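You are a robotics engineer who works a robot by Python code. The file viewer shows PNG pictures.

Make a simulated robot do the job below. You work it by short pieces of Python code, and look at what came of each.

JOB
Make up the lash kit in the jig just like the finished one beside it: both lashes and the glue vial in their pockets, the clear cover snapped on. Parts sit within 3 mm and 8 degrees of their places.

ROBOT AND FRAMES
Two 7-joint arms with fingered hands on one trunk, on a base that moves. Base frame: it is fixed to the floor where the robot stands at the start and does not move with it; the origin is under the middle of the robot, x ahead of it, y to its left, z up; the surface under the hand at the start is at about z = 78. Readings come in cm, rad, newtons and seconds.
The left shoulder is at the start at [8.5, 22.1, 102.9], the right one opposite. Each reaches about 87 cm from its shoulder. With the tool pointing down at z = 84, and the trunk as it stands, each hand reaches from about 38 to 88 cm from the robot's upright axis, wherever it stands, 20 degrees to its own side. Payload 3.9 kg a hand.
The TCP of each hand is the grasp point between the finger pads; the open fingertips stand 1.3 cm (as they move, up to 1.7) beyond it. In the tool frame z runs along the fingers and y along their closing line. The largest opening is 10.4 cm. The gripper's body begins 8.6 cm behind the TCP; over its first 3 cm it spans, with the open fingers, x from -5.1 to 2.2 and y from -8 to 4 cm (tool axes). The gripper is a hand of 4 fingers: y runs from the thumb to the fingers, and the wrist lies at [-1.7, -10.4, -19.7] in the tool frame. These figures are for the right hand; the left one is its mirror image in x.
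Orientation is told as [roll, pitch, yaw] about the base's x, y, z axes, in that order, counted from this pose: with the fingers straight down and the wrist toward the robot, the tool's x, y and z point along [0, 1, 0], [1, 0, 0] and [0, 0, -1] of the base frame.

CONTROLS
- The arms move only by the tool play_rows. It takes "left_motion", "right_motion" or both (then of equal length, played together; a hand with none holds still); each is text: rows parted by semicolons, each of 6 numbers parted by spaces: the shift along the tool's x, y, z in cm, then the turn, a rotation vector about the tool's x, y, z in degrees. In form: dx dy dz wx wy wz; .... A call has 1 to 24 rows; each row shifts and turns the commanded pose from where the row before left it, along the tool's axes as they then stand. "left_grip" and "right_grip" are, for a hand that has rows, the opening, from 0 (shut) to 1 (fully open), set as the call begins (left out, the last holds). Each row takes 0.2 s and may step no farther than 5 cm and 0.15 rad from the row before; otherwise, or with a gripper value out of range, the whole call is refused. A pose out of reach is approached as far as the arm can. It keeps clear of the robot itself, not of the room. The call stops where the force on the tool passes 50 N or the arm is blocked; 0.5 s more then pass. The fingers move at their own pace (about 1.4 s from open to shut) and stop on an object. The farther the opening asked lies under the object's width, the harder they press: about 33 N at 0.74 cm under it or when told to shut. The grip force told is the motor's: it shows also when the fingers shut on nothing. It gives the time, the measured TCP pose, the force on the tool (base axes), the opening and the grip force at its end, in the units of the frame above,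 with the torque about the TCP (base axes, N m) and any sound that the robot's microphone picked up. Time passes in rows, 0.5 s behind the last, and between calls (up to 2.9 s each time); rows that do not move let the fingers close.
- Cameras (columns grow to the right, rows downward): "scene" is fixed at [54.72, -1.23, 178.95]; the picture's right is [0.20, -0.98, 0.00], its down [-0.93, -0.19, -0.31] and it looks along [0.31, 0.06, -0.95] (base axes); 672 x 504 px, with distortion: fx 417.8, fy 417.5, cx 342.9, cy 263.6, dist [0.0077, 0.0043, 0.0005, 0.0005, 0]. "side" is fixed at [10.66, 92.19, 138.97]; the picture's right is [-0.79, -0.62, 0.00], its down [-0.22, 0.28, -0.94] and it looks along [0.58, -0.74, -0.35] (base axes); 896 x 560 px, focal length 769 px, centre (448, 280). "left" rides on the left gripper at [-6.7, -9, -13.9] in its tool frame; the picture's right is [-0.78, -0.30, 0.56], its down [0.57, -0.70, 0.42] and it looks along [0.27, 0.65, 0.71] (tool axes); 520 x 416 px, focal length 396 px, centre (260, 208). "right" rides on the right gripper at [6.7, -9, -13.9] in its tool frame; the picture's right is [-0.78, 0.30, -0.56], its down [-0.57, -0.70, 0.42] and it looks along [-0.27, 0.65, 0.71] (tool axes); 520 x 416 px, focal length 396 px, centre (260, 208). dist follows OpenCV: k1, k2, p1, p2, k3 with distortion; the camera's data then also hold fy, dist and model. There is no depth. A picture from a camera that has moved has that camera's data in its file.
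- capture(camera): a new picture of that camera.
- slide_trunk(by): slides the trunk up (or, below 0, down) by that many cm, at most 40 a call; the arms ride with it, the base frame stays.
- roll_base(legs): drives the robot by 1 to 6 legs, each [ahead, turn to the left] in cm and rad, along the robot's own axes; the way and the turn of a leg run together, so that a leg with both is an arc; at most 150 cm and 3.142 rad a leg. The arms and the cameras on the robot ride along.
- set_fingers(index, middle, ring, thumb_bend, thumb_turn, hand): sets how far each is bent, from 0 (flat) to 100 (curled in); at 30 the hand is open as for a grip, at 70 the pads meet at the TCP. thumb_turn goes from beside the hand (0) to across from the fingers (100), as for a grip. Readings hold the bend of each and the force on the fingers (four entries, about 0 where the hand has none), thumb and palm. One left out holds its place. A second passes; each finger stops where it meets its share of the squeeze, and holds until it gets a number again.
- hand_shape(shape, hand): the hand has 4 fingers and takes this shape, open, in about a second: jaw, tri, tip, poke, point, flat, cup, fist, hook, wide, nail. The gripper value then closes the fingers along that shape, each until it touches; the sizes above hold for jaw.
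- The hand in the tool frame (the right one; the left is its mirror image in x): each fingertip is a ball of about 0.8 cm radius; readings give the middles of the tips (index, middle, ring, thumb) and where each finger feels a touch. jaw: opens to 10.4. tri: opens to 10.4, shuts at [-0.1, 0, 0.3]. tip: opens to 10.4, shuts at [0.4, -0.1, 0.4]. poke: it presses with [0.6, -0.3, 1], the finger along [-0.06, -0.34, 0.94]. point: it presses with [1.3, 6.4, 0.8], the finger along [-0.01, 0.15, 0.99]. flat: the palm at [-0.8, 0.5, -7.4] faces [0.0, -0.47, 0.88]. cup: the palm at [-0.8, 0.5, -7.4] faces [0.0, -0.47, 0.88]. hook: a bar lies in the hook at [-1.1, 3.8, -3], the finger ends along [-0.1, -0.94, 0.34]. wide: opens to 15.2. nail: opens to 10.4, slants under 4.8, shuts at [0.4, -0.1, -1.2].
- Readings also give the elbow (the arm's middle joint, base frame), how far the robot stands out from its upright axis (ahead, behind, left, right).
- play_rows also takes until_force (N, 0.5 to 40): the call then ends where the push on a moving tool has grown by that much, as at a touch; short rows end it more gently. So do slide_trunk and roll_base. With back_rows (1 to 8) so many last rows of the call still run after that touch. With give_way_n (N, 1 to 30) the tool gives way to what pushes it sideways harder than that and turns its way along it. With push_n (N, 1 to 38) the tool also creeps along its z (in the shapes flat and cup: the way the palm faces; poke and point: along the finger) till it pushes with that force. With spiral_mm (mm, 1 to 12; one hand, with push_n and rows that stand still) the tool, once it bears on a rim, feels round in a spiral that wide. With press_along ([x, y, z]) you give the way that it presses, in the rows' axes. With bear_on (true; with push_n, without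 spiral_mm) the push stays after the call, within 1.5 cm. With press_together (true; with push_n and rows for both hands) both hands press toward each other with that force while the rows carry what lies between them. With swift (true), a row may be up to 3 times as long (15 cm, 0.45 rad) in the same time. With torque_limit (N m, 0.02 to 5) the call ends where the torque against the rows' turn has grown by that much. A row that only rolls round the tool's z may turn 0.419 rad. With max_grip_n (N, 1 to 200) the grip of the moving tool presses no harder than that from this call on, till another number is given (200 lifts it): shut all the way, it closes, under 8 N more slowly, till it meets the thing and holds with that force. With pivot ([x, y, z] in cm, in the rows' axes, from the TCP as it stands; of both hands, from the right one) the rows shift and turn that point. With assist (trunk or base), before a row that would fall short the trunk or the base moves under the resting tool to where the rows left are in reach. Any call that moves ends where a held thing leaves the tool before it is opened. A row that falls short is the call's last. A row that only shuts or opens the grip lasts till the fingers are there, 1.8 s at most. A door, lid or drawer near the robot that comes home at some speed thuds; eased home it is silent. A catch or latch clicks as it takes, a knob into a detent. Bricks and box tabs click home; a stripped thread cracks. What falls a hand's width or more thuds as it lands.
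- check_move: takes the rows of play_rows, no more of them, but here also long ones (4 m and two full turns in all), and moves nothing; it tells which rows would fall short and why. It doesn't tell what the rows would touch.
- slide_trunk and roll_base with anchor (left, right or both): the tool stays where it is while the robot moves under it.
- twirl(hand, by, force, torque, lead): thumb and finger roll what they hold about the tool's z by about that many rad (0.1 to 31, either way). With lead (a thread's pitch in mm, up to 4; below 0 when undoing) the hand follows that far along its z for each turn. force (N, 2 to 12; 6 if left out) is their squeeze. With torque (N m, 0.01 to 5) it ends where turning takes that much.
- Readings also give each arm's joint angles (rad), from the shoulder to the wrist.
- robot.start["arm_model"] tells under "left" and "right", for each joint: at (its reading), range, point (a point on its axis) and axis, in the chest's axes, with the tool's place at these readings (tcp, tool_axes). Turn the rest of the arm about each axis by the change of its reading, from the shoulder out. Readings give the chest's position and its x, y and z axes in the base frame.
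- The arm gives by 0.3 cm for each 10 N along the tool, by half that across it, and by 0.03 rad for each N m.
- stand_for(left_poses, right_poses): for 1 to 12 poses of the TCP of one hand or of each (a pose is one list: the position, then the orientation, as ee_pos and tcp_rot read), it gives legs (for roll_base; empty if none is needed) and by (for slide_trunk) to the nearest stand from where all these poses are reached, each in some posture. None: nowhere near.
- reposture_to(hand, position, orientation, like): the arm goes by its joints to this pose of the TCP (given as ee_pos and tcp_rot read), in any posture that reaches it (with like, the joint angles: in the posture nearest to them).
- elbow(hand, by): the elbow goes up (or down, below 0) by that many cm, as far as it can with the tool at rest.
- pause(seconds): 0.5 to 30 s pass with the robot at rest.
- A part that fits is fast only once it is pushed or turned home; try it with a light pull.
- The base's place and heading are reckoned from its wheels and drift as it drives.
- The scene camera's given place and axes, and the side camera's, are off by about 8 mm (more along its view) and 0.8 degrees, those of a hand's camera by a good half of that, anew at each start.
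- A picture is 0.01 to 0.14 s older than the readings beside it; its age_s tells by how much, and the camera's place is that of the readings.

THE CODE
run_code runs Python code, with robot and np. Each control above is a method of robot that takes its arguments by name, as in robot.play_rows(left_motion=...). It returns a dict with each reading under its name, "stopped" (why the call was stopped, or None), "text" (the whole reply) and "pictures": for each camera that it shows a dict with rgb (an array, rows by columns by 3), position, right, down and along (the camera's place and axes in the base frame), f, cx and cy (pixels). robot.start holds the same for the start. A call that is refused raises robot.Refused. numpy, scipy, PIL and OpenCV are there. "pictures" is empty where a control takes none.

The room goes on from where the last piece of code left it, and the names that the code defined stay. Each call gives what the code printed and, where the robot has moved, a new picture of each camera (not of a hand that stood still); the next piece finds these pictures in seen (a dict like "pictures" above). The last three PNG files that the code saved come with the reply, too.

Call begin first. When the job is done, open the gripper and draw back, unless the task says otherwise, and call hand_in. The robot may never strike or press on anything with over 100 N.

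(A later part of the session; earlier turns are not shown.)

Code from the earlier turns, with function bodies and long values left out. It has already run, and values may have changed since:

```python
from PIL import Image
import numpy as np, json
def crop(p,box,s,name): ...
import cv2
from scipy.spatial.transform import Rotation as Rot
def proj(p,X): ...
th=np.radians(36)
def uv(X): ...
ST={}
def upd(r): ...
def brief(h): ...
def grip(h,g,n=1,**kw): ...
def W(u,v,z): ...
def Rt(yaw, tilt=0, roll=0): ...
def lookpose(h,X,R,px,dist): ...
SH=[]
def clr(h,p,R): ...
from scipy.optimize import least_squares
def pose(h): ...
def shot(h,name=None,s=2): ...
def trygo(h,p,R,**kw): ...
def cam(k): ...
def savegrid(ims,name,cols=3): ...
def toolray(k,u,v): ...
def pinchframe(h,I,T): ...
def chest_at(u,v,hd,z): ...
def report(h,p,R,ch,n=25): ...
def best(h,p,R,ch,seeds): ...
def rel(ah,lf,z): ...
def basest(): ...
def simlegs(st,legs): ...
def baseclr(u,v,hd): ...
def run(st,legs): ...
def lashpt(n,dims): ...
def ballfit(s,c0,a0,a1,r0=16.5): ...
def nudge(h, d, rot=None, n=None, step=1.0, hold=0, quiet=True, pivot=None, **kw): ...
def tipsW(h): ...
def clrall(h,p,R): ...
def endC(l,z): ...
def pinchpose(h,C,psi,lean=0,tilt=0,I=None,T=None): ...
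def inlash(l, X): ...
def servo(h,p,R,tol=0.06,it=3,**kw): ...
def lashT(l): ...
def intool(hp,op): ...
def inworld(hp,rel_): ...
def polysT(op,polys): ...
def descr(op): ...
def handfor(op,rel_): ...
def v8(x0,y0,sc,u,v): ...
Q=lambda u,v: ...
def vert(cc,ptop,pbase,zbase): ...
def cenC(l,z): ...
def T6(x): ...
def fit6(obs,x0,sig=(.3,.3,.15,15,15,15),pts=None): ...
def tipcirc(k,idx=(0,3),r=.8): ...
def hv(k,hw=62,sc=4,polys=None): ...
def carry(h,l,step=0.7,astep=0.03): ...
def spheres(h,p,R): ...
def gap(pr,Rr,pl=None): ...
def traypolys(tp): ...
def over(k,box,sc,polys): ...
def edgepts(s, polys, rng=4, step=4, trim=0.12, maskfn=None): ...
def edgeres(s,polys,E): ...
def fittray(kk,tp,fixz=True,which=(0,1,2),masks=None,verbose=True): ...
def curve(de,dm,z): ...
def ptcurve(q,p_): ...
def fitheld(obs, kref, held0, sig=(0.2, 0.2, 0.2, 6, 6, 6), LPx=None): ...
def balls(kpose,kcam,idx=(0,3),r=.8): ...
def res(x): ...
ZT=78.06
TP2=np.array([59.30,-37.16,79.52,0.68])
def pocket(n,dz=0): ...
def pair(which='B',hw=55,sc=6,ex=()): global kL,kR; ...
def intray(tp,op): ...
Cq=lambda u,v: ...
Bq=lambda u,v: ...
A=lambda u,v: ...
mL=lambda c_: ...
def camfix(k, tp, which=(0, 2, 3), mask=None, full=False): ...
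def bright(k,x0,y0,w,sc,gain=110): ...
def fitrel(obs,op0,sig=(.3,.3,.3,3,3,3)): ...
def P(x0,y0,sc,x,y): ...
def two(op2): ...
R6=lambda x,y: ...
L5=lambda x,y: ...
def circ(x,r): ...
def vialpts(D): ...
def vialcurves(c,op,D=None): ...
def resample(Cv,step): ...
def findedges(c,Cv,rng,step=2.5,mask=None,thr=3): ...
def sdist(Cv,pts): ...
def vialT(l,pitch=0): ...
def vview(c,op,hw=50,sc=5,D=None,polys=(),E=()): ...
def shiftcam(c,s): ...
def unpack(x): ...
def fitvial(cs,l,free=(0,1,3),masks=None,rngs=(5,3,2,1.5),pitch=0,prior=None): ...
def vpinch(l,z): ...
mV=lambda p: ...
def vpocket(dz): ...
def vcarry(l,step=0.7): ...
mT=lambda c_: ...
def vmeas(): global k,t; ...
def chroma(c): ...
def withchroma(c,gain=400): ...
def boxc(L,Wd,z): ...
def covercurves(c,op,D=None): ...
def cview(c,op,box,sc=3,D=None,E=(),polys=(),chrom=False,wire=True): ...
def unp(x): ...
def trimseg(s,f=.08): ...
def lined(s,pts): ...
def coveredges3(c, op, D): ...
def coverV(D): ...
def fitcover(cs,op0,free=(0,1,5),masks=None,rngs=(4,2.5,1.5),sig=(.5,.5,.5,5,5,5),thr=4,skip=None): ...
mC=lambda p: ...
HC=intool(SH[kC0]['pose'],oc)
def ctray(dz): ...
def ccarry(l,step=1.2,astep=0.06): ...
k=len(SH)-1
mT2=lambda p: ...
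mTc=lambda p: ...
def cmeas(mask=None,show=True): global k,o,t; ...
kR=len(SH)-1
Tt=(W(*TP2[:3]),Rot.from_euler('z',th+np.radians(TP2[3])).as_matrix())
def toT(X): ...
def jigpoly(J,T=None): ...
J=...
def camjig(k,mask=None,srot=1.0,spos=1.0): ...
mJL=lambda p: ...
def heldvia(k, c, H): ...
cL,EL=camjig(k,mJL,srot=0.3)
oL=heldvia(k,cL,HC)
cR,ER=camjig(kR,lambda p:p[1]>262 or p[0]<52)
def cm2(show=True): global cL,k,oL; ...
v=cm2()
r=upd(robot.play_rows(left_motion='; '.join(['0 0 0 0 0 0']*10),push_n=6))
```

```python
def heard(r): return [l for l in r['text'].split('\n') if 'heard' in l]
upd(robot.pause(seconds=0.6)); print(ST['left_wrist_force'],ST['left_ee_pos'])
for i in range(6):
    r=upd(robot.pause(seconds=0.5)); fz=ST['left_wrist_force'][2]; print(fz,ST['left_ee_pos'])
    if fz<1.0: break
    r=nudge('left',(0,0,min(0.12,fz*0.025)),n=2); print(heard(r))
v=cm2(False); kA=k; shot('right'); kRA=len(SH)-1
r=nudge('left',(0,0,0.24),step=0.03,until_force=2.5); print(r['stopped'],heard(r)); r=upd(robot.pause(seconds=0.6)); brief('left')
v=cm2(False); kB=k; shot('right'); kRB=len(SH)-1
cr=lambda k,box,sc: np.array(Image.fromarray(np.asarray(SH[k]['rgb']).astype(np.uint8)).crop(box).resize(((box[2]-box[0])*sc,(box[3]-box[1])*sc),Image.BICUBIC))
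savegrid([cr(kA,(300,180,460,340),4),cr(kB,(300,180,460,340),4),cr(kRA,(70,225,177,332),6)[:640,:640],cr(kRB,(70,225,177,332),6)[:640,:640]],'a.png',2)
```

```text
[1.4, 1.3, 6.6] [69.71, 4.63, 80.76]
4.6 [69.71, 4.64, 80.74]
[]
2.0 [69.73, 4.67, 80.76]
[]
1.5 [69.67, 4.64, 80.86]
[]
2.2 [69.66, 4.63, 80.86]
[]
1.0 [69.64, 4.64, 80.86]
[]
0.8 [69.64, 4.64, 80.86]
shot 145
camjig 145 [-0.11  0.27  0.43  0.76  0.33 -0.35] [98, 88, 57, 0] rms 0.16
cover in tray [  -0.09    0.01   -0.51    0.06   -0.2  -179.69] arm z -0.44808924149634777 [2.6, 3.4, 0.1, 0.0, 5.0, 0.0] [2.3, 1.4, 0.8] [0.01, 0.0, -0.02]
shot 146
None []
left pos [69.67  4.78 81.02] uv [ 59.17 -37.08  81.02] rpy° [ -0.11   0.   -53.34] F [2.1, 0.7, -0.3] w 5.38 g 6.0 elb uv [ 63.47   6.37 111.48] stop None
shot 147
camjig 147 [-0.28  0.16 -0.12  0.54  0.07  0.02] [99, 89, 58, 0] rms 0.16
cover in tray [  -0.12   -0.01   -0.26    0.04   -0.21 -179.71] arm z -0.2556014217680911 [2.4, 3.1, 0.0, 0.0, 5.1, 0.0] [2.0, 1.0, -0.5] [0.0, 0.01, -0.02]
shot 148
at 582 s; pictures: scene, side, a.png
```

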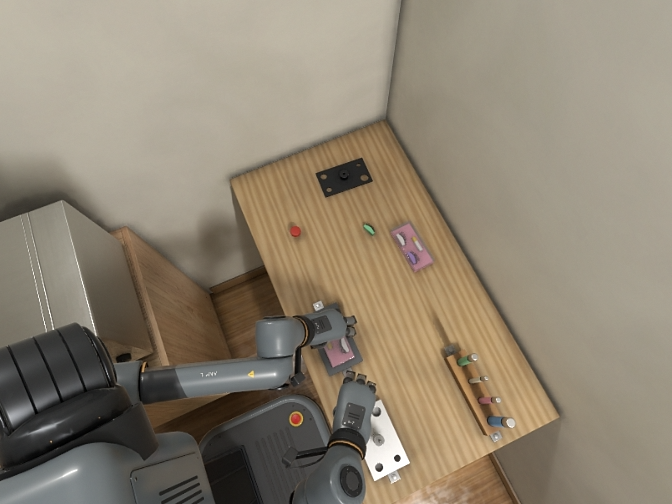

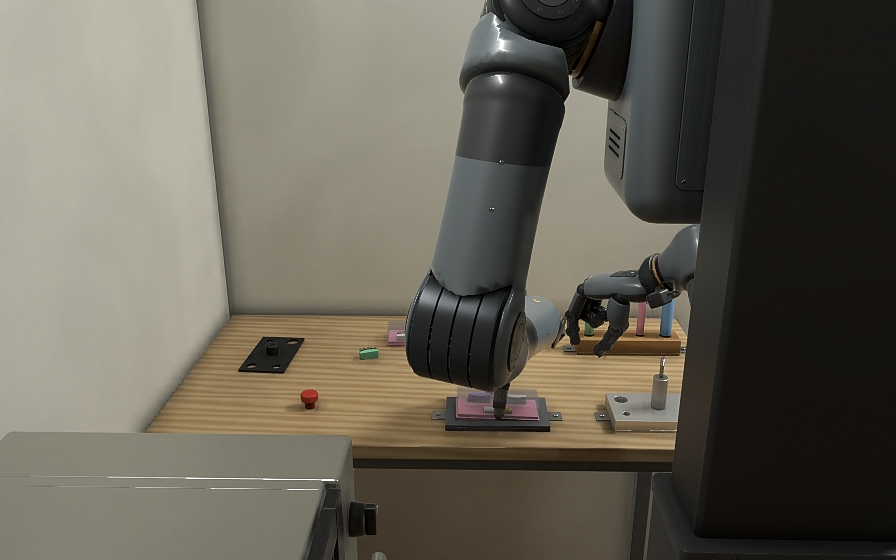

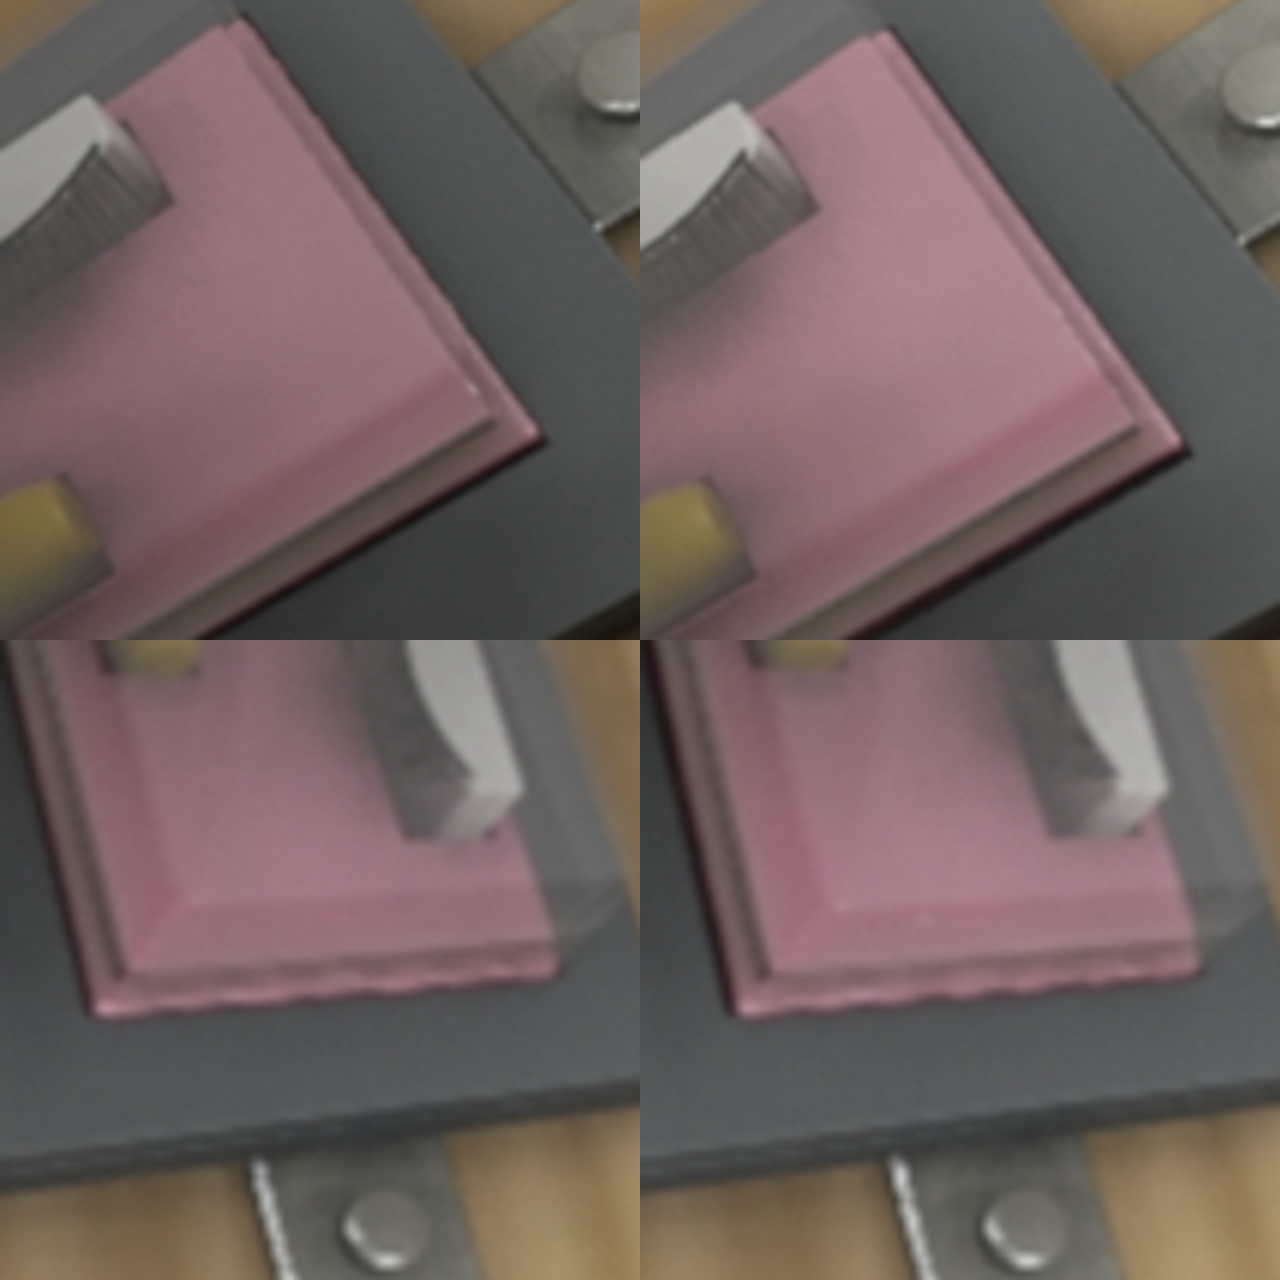

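```python
savegrid([cr(kRA,(40,120,180,230),5),cr(kRB,(40,120,180,230),5),cr(kA,(190,150,400,340),4)[:550,:700],cr(kB,(190,150,400,340),4)[:550,:700]],'a.png',2)
def shiftof(k1,k2,box):
    g=lambda k: cv2.cvtColor(np.asarray(SH[k]['rgb']).astype(np.float32),cv2.COLOR_RGB2GRAY)
    a=g(k1)[box[1]:box[3],box[0]:box[2]]; b=g(k2); Wm=np.array([[1,0,box[0]],[0,1,box[1]]],np.float32)
    try: cc,Wm=cv2.findTransformECC(a,b,Wm,cv2.MOTION_TRANSLATION,(3,100,1e-5),None,3)
    except Exception as e: return None
    return np.round(Wm[:,2]-box[:2],2),round(cc,3)
for nm,box in(('purple lash',(104,154,136,202)),('vial cap',(82,200,108,236)),('white lash',(124,210,160,262)),('tray far corner',(47,140,57,158)),('tray near corner',(76,272,96,292)),('jig near corner',(54,300,76,322)),('jig far corner',(20,120,40,142))):
    print(nm,shiftof(kRA,kRB,np.array(box)))
for nm,X in(('purple',(2.8,-1.7,1)),('vial cap',(-1.5,1.5,.5)),('white',(-2.8,-1.7,1))):
    Xw=Tt[0]+Tt[1]@np.array(X); print(nm,'per 1 mm up',proj(cam(kRA),Xw+[0,0,.1])[0]-proj(cam(kRA),Xw)[0])
```

```text
purple lash (array([ 2.1 , -1.94]), 0.977)
vial cap (array([ 1.36, -1.08]), 0.993)
white lash (array([ 1.11, -0.6 ]), 0.995)
tray far corner (array([ 1.33, -4.11]), 0.958)
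tray near corner (array([ 0.53, -0.29]), 0.991)
jig near corner (array([-0.  , -0.01]), 0.998)
jig far corner (array([-0.03, -0.02]), 0.999)
purple per 1 mm up [ 0.54 -0.79]
vial cap per 1 mm up [ 0.56 -0.82]
white per 1 mm up [ 0.61 -0.76]
at 582 s; pictures: a.png
```

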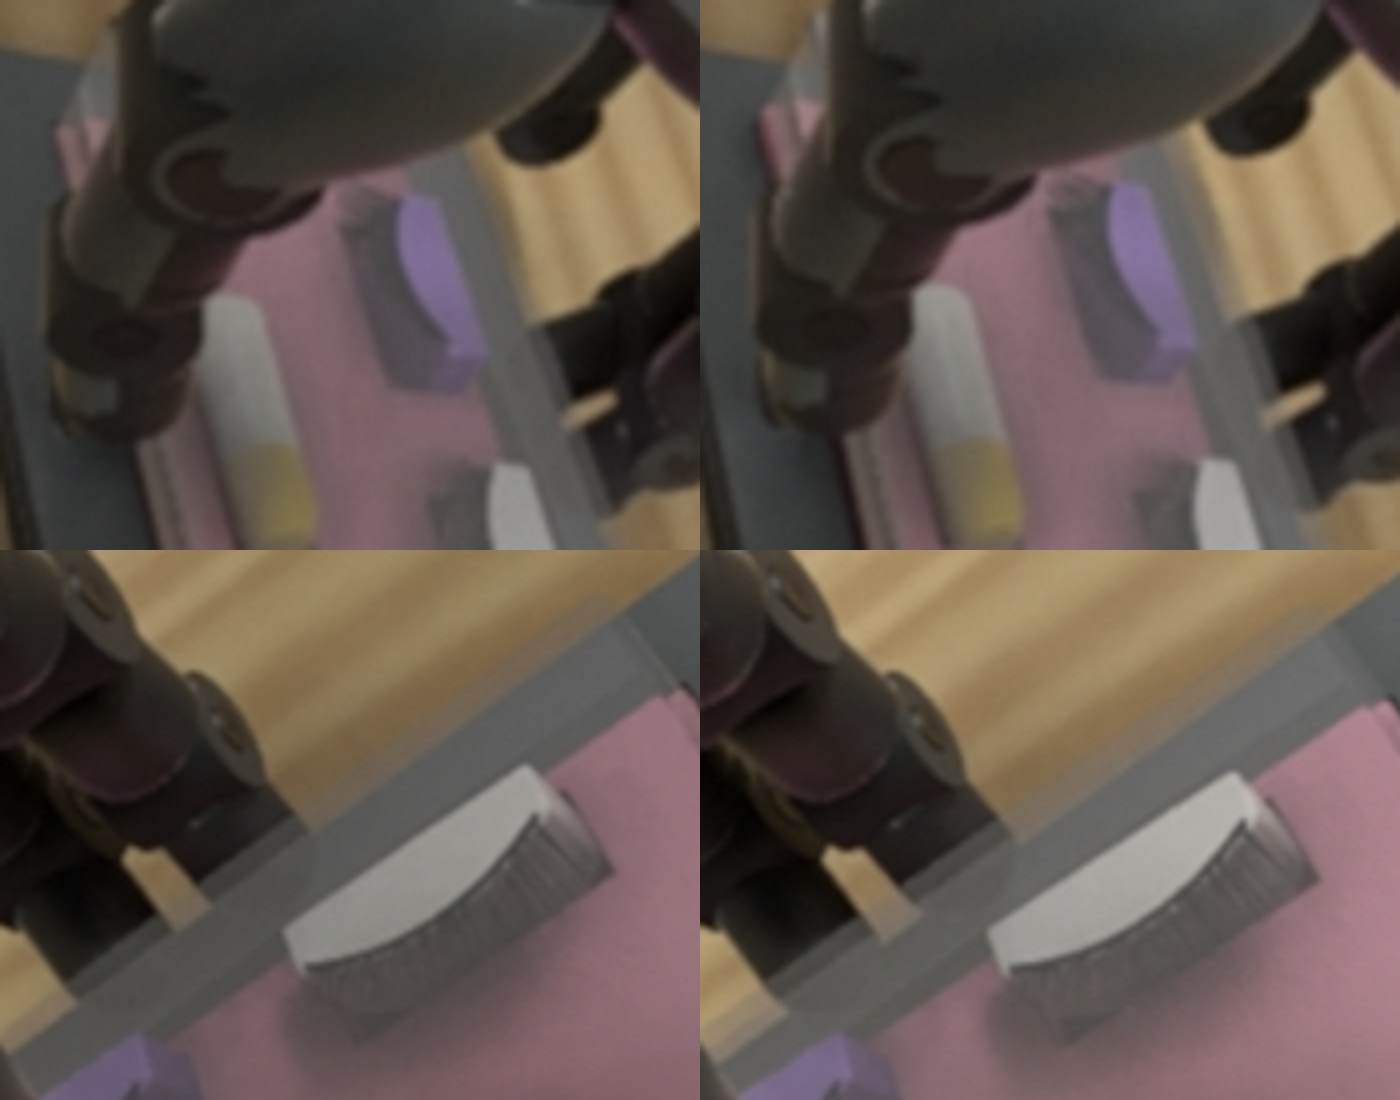

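```python
r=nudge('left',(0,0,-0.4),step=0.025,until_force=3); print(r['stopped'],heard(r)); r=upd(robot.pause(seconds=0.6)); brief('left'); print(heard(r))
shot('right'); kRC=len(SH)-1
BOX=(('purple lash',(104,154,136,202)),('vial cap',(82,200,108,236)),('white lash',(124,210,160,262)),('tray far corner',(47,140,57,158)),('tray near corner',(76,272,96,292)),('jig near corner',(54,300,76,322)))
for nm,box in BOX: print(nm,shiftof(kRA,kRC,np.array(box)))
savegrid([cr(kRA,(30,120,200,320),4),cr(kRC,(30,120,200,320),4)],'a.png',2)
```

```text
None []
left pos [69.7   4.7  80.75] uv [ 59.15 -37.17  80.75] rpy° [ -0.11  -0.11 -53.34] F [0.2, 0.0, 1.6] w 5.38 g 6.0 elb uv [ 63.47   6.37 111.48] stop None
[]
shot 149
purple lash (array([-0.17, -0.14]), 0.992)
vial cap (array([-0.49, -0.25]), 0.995)
white lash (array([-0.45, -0.  ]), 0.998)
tray far corner (array([-0.24, -0.54]), 0.985)
tray near corner (array([-0.93, -0.35]), 0.99)
jig near corner (array([ 0.06, -0.27]), 0.997)
at 587 s; pictures: scene, side, a.png
```

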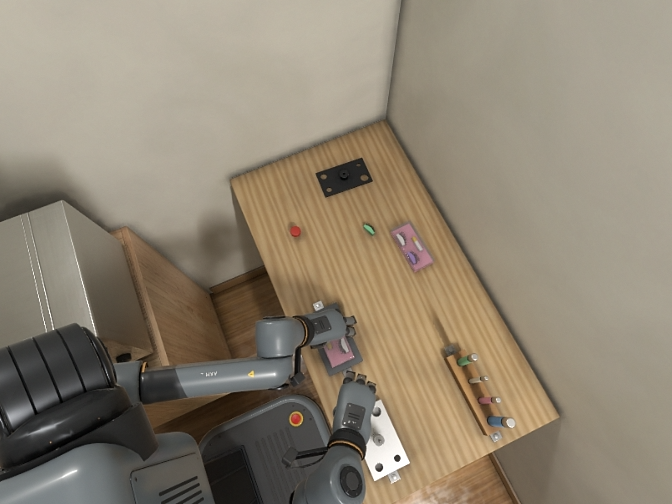

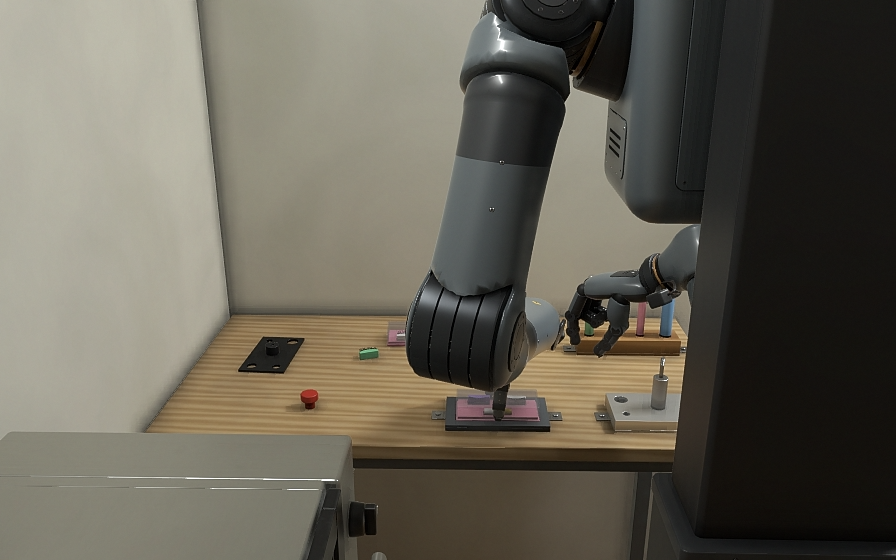

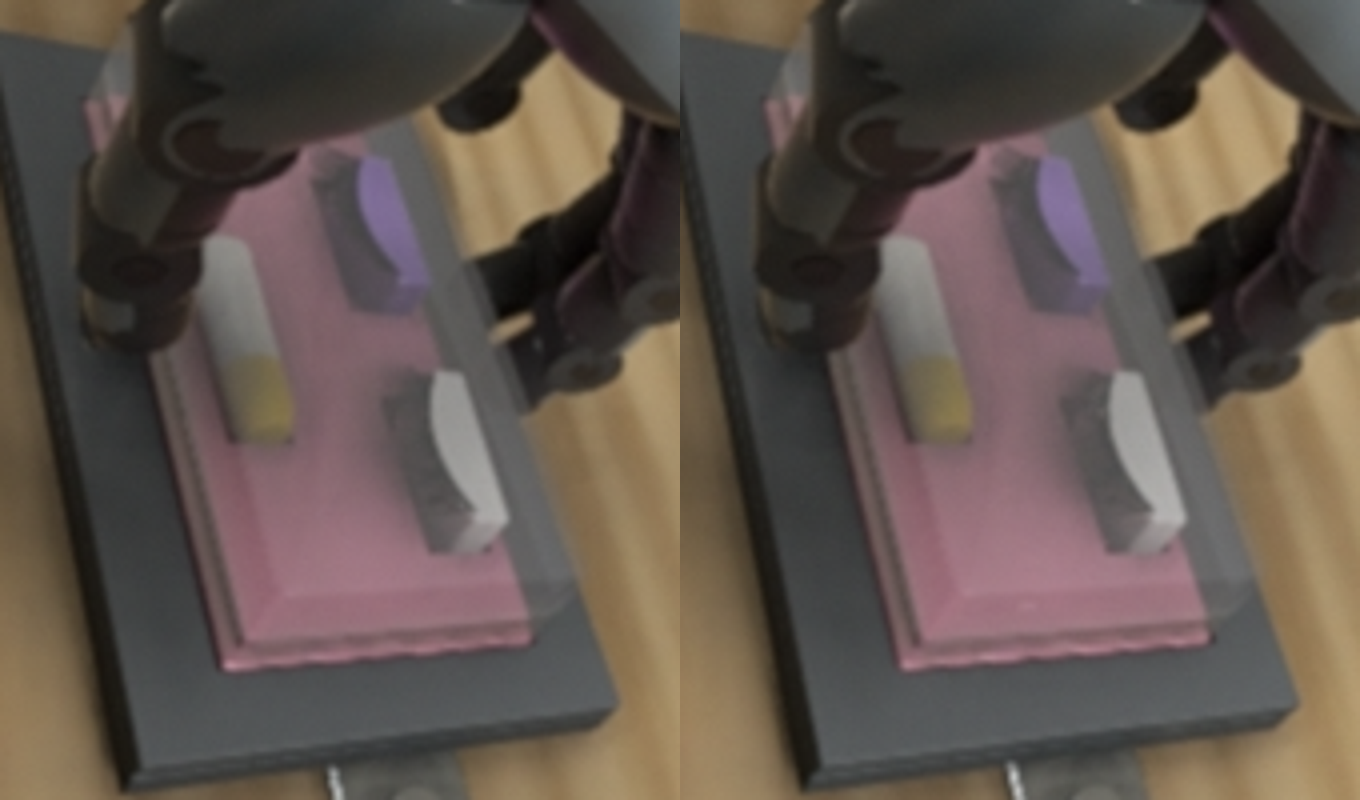

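```python
r=grip('left',0.68,4); print(ST['left_finger forces'],ST['left_width'],heard(r))
r=nudge('left',(0,0,1.5),step=0.3); r=nudge('left',(0,0,4.5),step=1,hold=1); brief('left'); print(heard(r))
shot('right'); kRD=len(SH)-1
for nm,box in BOX: print(nm,shiftof(kRA,kRD,np.array(box)))
crop(SH[kRD],(10,100,230,340),5,'a.png')
shot('left','b.png')
```

```text
[0.0, 0.0, 0.0, 0.0, 0.1, 0.1] 6.94 []
left pos [69.68  4.72 86.82] uv [ 59.15 -37.14  86.82] rpy° [ -0.11   0.   -53.23] F [-0.8, 0.2, 0.9] w 6.94 g 0.1 elb uv [ 64.66   7.26 112.09] stop None
[]
shot 150
purple lash (array([-0.28,  0.33]), 0.882)
vial cap (array([-0.75,  0.46]), 0.845)
white lash (array([-0.53,  0.1 ]), 0.924)
tray far corner (array([-0.19,  0.08]), 0.985)
tray near corner (array([-1.15, -0.35]), 0.984)
jig near corner (array([ 0.12, -0.12]), 0.993)
shot 151
at 592 s; pictures: scene, left, side, a.png, b.png
```

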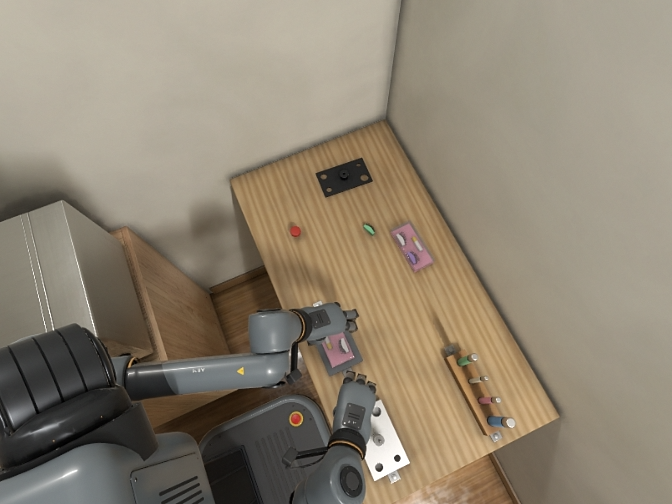

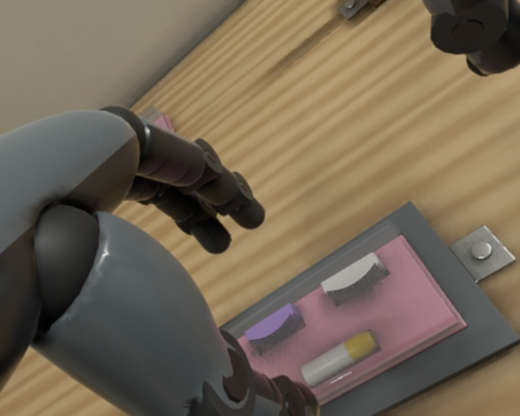

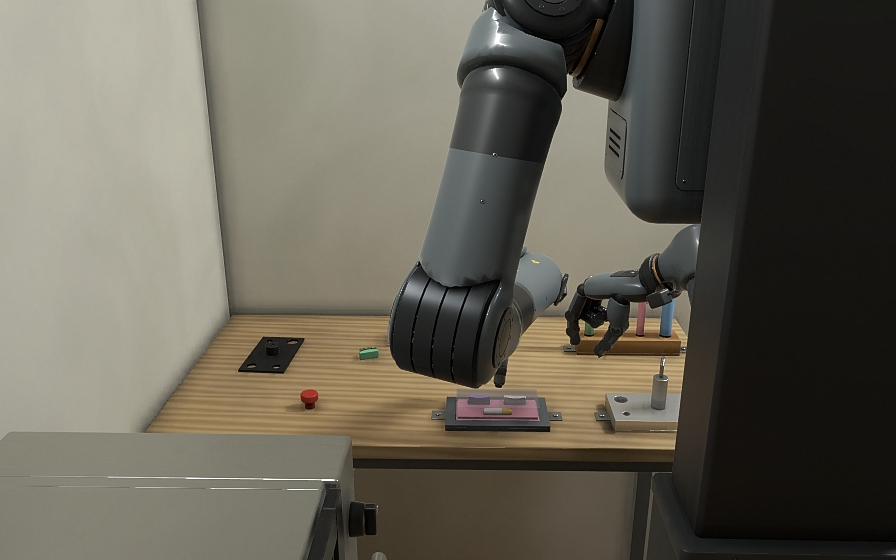

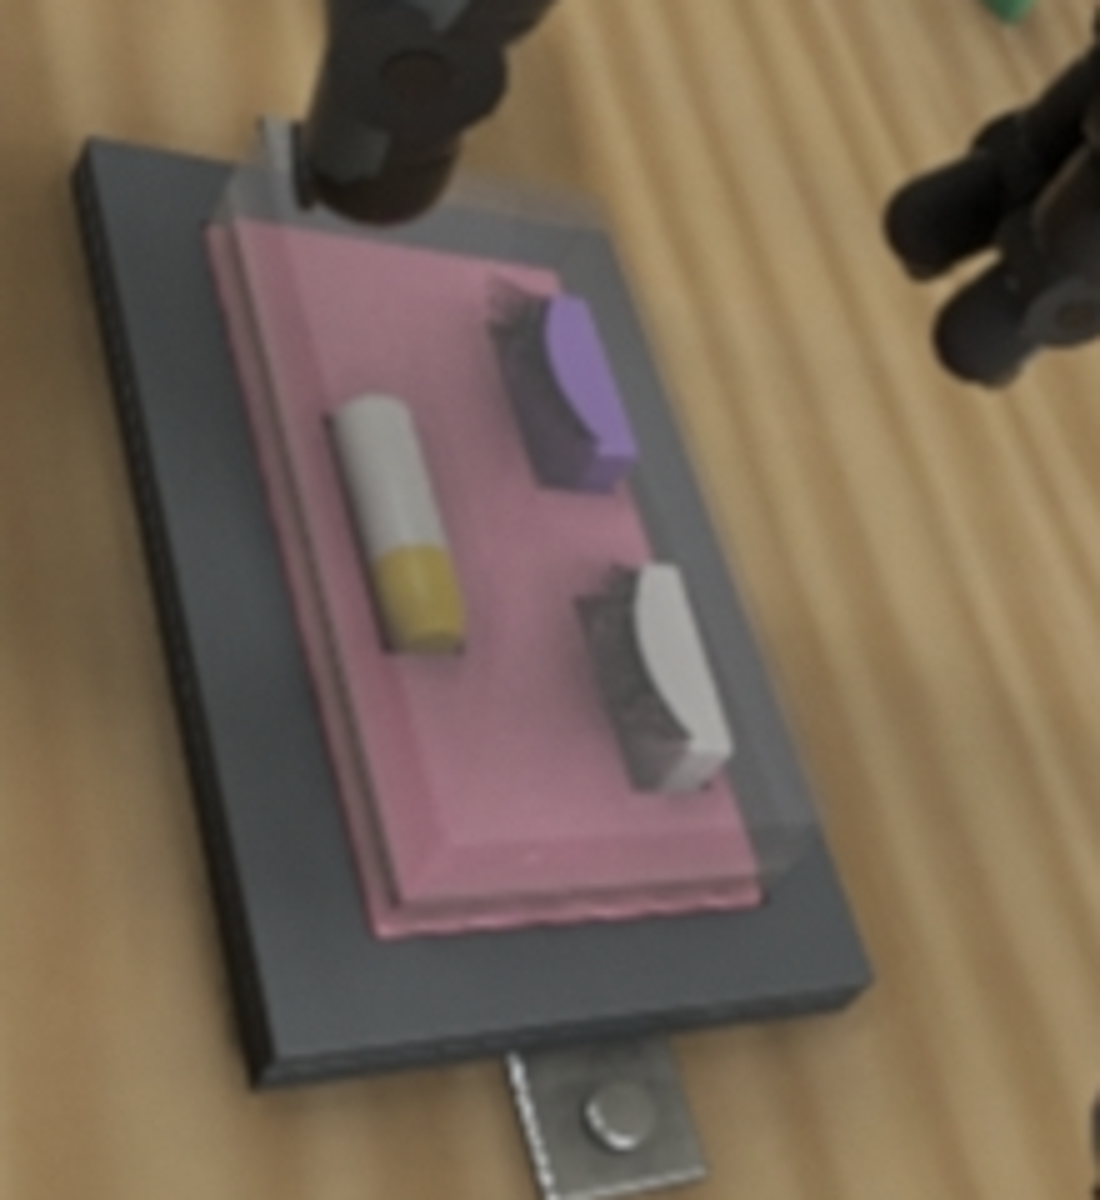

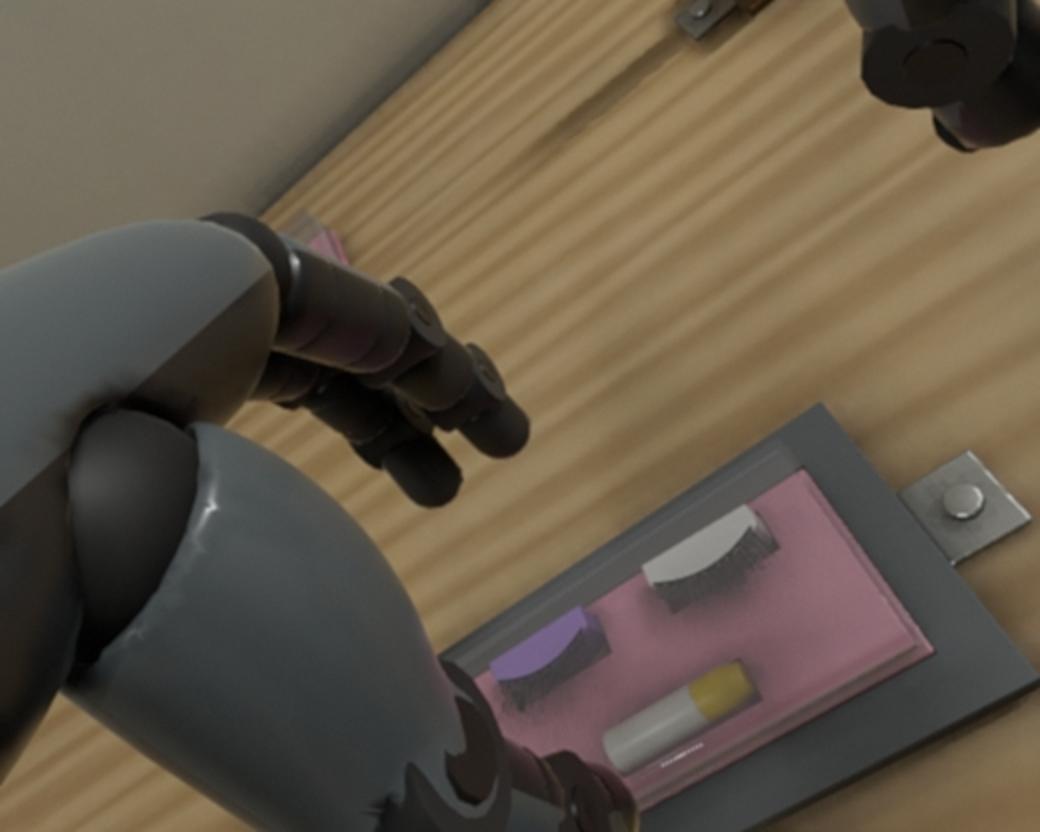

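```python
ok=trygo('right',pose('right')[0]+[0,0,10],pose('right')[1],step=2.5) and not ST['stopped']
if ok: ok=trygo('right',W(36,-42,106),Rt(-50,10)) and not ST['stopped']
grip('left',0.22,3)
R=Rt(-89.3,0)
for du in(4.0,-4.0):
    if not ok: break
    p=Tt[0]+Tt[1]@np.array([du,0,0]); p[2]=84.5; print(gap(*pose('right'),(p,R)))
    ok=trygo('left',p,R,step=1.5) and not ST['stopped']
    if not ok: break
    nudge('left',(0,0,-1.5),step=0.3,until_force=2)
    r=nudge('left',(0,0,-1.0),step=0.05,until_force=2); print('touch z',ST['left_ee_pos'][2],r['stopped'] is not None,heard(r))
    if r['stopped'] is None: ok=False; break
    r=upd(robot.play_rows(left_motion='; '.join(['0 0 0 0 0 0']*10),push_n=7)); print('pressed z',ST['left_ee_pos'][2],ST['left_wrist_force'],ST['left_finger forces'],heard(r))
    r=nudge('left',(0,0,2.2),step=0.4); print(heard(r))
```

```text
right pos [ 58.47  -2.13 101.19] uv [ 46.05 -36.09 101.19] rpy° [ -0.11 -14.78  -3.84] F [0.0, 0.3, 0.8] w 2.02 g 0.0 elb uv [ -0.68 -22.54 114.33] stop None
right pos [ 53.55 -13.03 105.94] uv [ 35.66 -42.02 105.94] rpy° [  0.   -10.26 -14.15] F [-2.1, -0.4, -0.2] w 2.02 g 0.0 elb uv [ -7.38 -22.47 120.17] stop None
hands 21.6 obst 14.9 low 104.3
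left pos [72.86  7.29 84.51] uv [ 63.23 -36.93  84.51] rpy° [ -0.11   0.   -53.34] F [0.2, 0.5, 0.2] w 2.4 g 0.1 elb uv [ 67.25   6.81 113.12] stop None
touch z 82.6 True []
pressed z 82.57 [1.1, 0.5, 5.5] [3.9, 0.0, 0.0, 0.1, 1.5, 0.0] []
[]
hands 16.4 obst 14.9 low 104.3
left pos [66.65  2.42 84.48] uv [ 55.34 -37.22  84.48] rpy° [ -0.11   0.06 -53.74] F [-0.2, 0.1, -0.4] w 2.19 g 0.1 elb uv [ 61.7    6.97 111.51] stop None
touch z 82.73 True []
pressed z 82.59 [0.4, -0.1, 7.1] [0.0, 0.0, 0.1, 0.0, 7.1, 0.1] []
[]
at 614 s; pictures: scene, right, left, side
```

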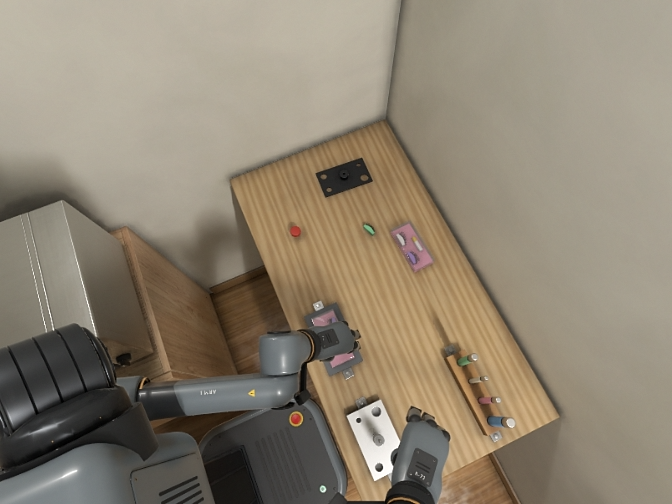

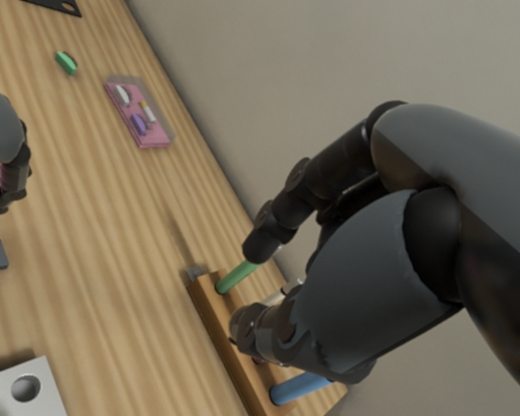

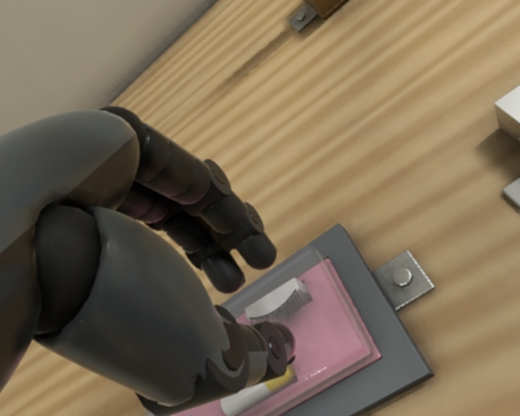

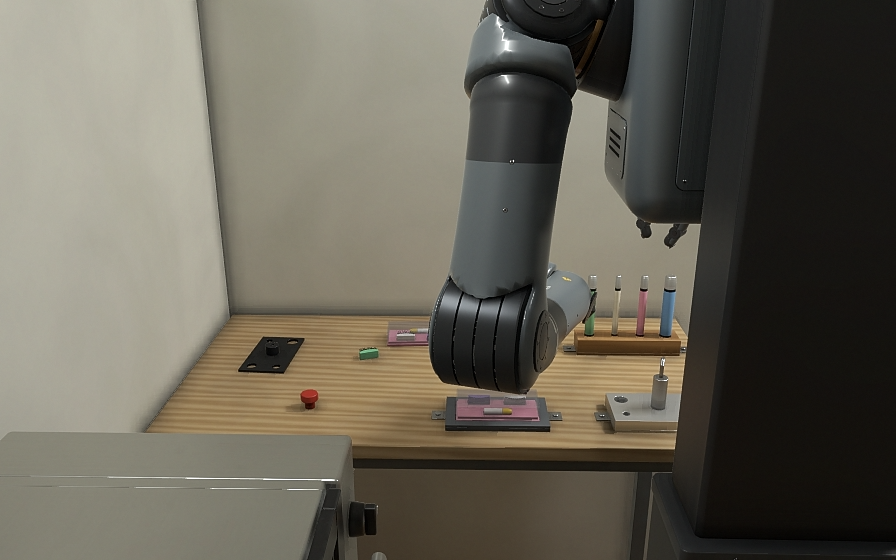

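```python
nudge('left',(3,0,5),step=1.5)
R=Rt(-90,0); p=lookpose('left',W(59.3,-37.2,80),R,(395,200),27); print(uv(p))
ok=trygo('left',p+[0,0,1],R,step=2) and not ST['stopped']; shot('left'); kK=len(SH)-1
p=lookpose('left',W(72.7,-65.3,79.2),R,(395,150),29); print(uv(p),clr('left',p,R))
```

```text
[ 66.3  -31.87  88.98]
left pos [72.3  12.99 90.08] uv [ 66.13 -31.99  90.08] rpy° [  0.23  -0.29 -53.8 ] F [-0.9, 0.3, 0.1] w 2.34 g 0.1 elb uv [ 68.23  12.18 117.98] stop None
shot 152
[ 81.68 -56.64  88.19] clear left wall 23.7 back wall 15.9
at 617 s; pictures: scene, left, side
```

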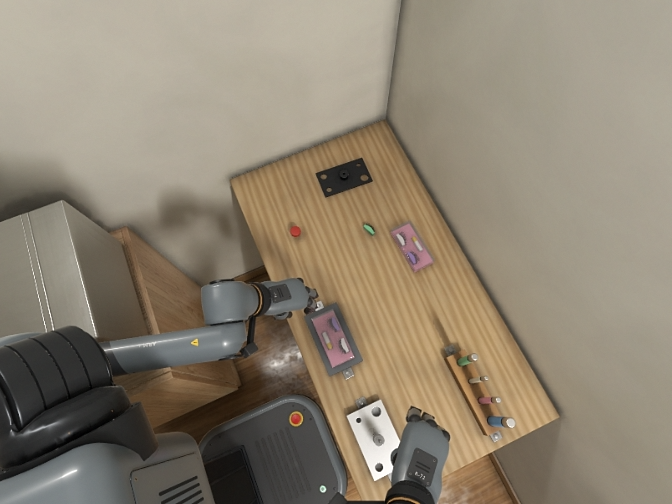

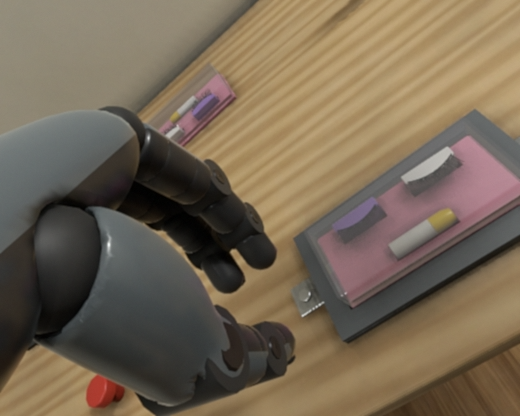

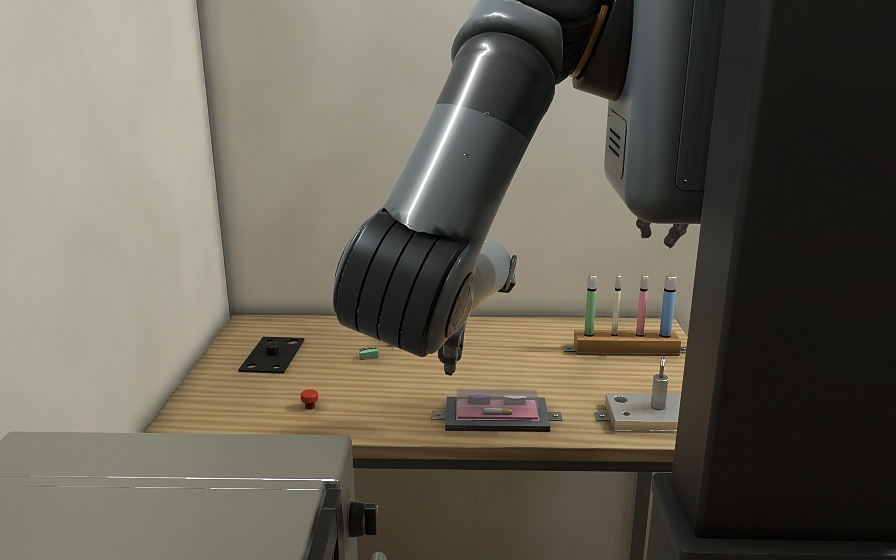

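```python
ok=trygo('left',W(70,-44,92),R,step=2.5) and not ST['stopped']
if ok: ok=trygo('left',p+[0,0,1],R,step=2.5) and not ST['stopped']
shot('left'); kM=len(SH)-1
def topview(c,cen,yaw,z,hw=8,hh=4.5,ppc=70):
    xs=np.arange(-hw,hw,1/ppc); ys=np.arange(hh,-hh,-1/ppc); Xg,Yg=np.meshgrid(xs,ys); Rz=Rot.from_euler('z',th+np.radians(yaw)).as_matrix()
    Pw=W(cen[0],cen[1],z)+np.c_[Xg.ravel(),Yg.ravel(),0*Xg.ravel()]@Rz.T; q=proj(c,Pw).astype(np.float32)
    return cv2.remap(np.asarray(c['rgb']).astype(np.uint8),q[:,0].reshape(Xg.shape),q[:,1].reshape(Xg.shape),cv2.INTER_CUBIC)
savegrid([topview(cam(kK),TP2,TP2[3],TP2[2]+0.5),topview(cam(kM),(72.7,-65.3),180,ZT+0.9+0.5)],'a.png',1)
crop(SH[kM],(270,40,520,260),4,'b.png')
```

```text
left pos [82.36  5.58 91.74] uv [ 69.91 -43.9   91.74] rpy° [ -0.11   0.23 -54.2 ] F [0.1, -0.3, 0.3] w 2.34 g 0.1 elb uv [ 73.24   1.25 113.64] stop None
left pos [99.32  2.2  89.24] uv [ 81.64 -56.6   89.24] rpy° [  0.11   0.11 -53.86] F [0.7, 0.7, 0.1] w 2.34 g 0.2 elb uv [ 76.93 -12.26 114.58] stop None
shot 153
at 622 s; pictures: scene, left, side, a.png, b.png
```

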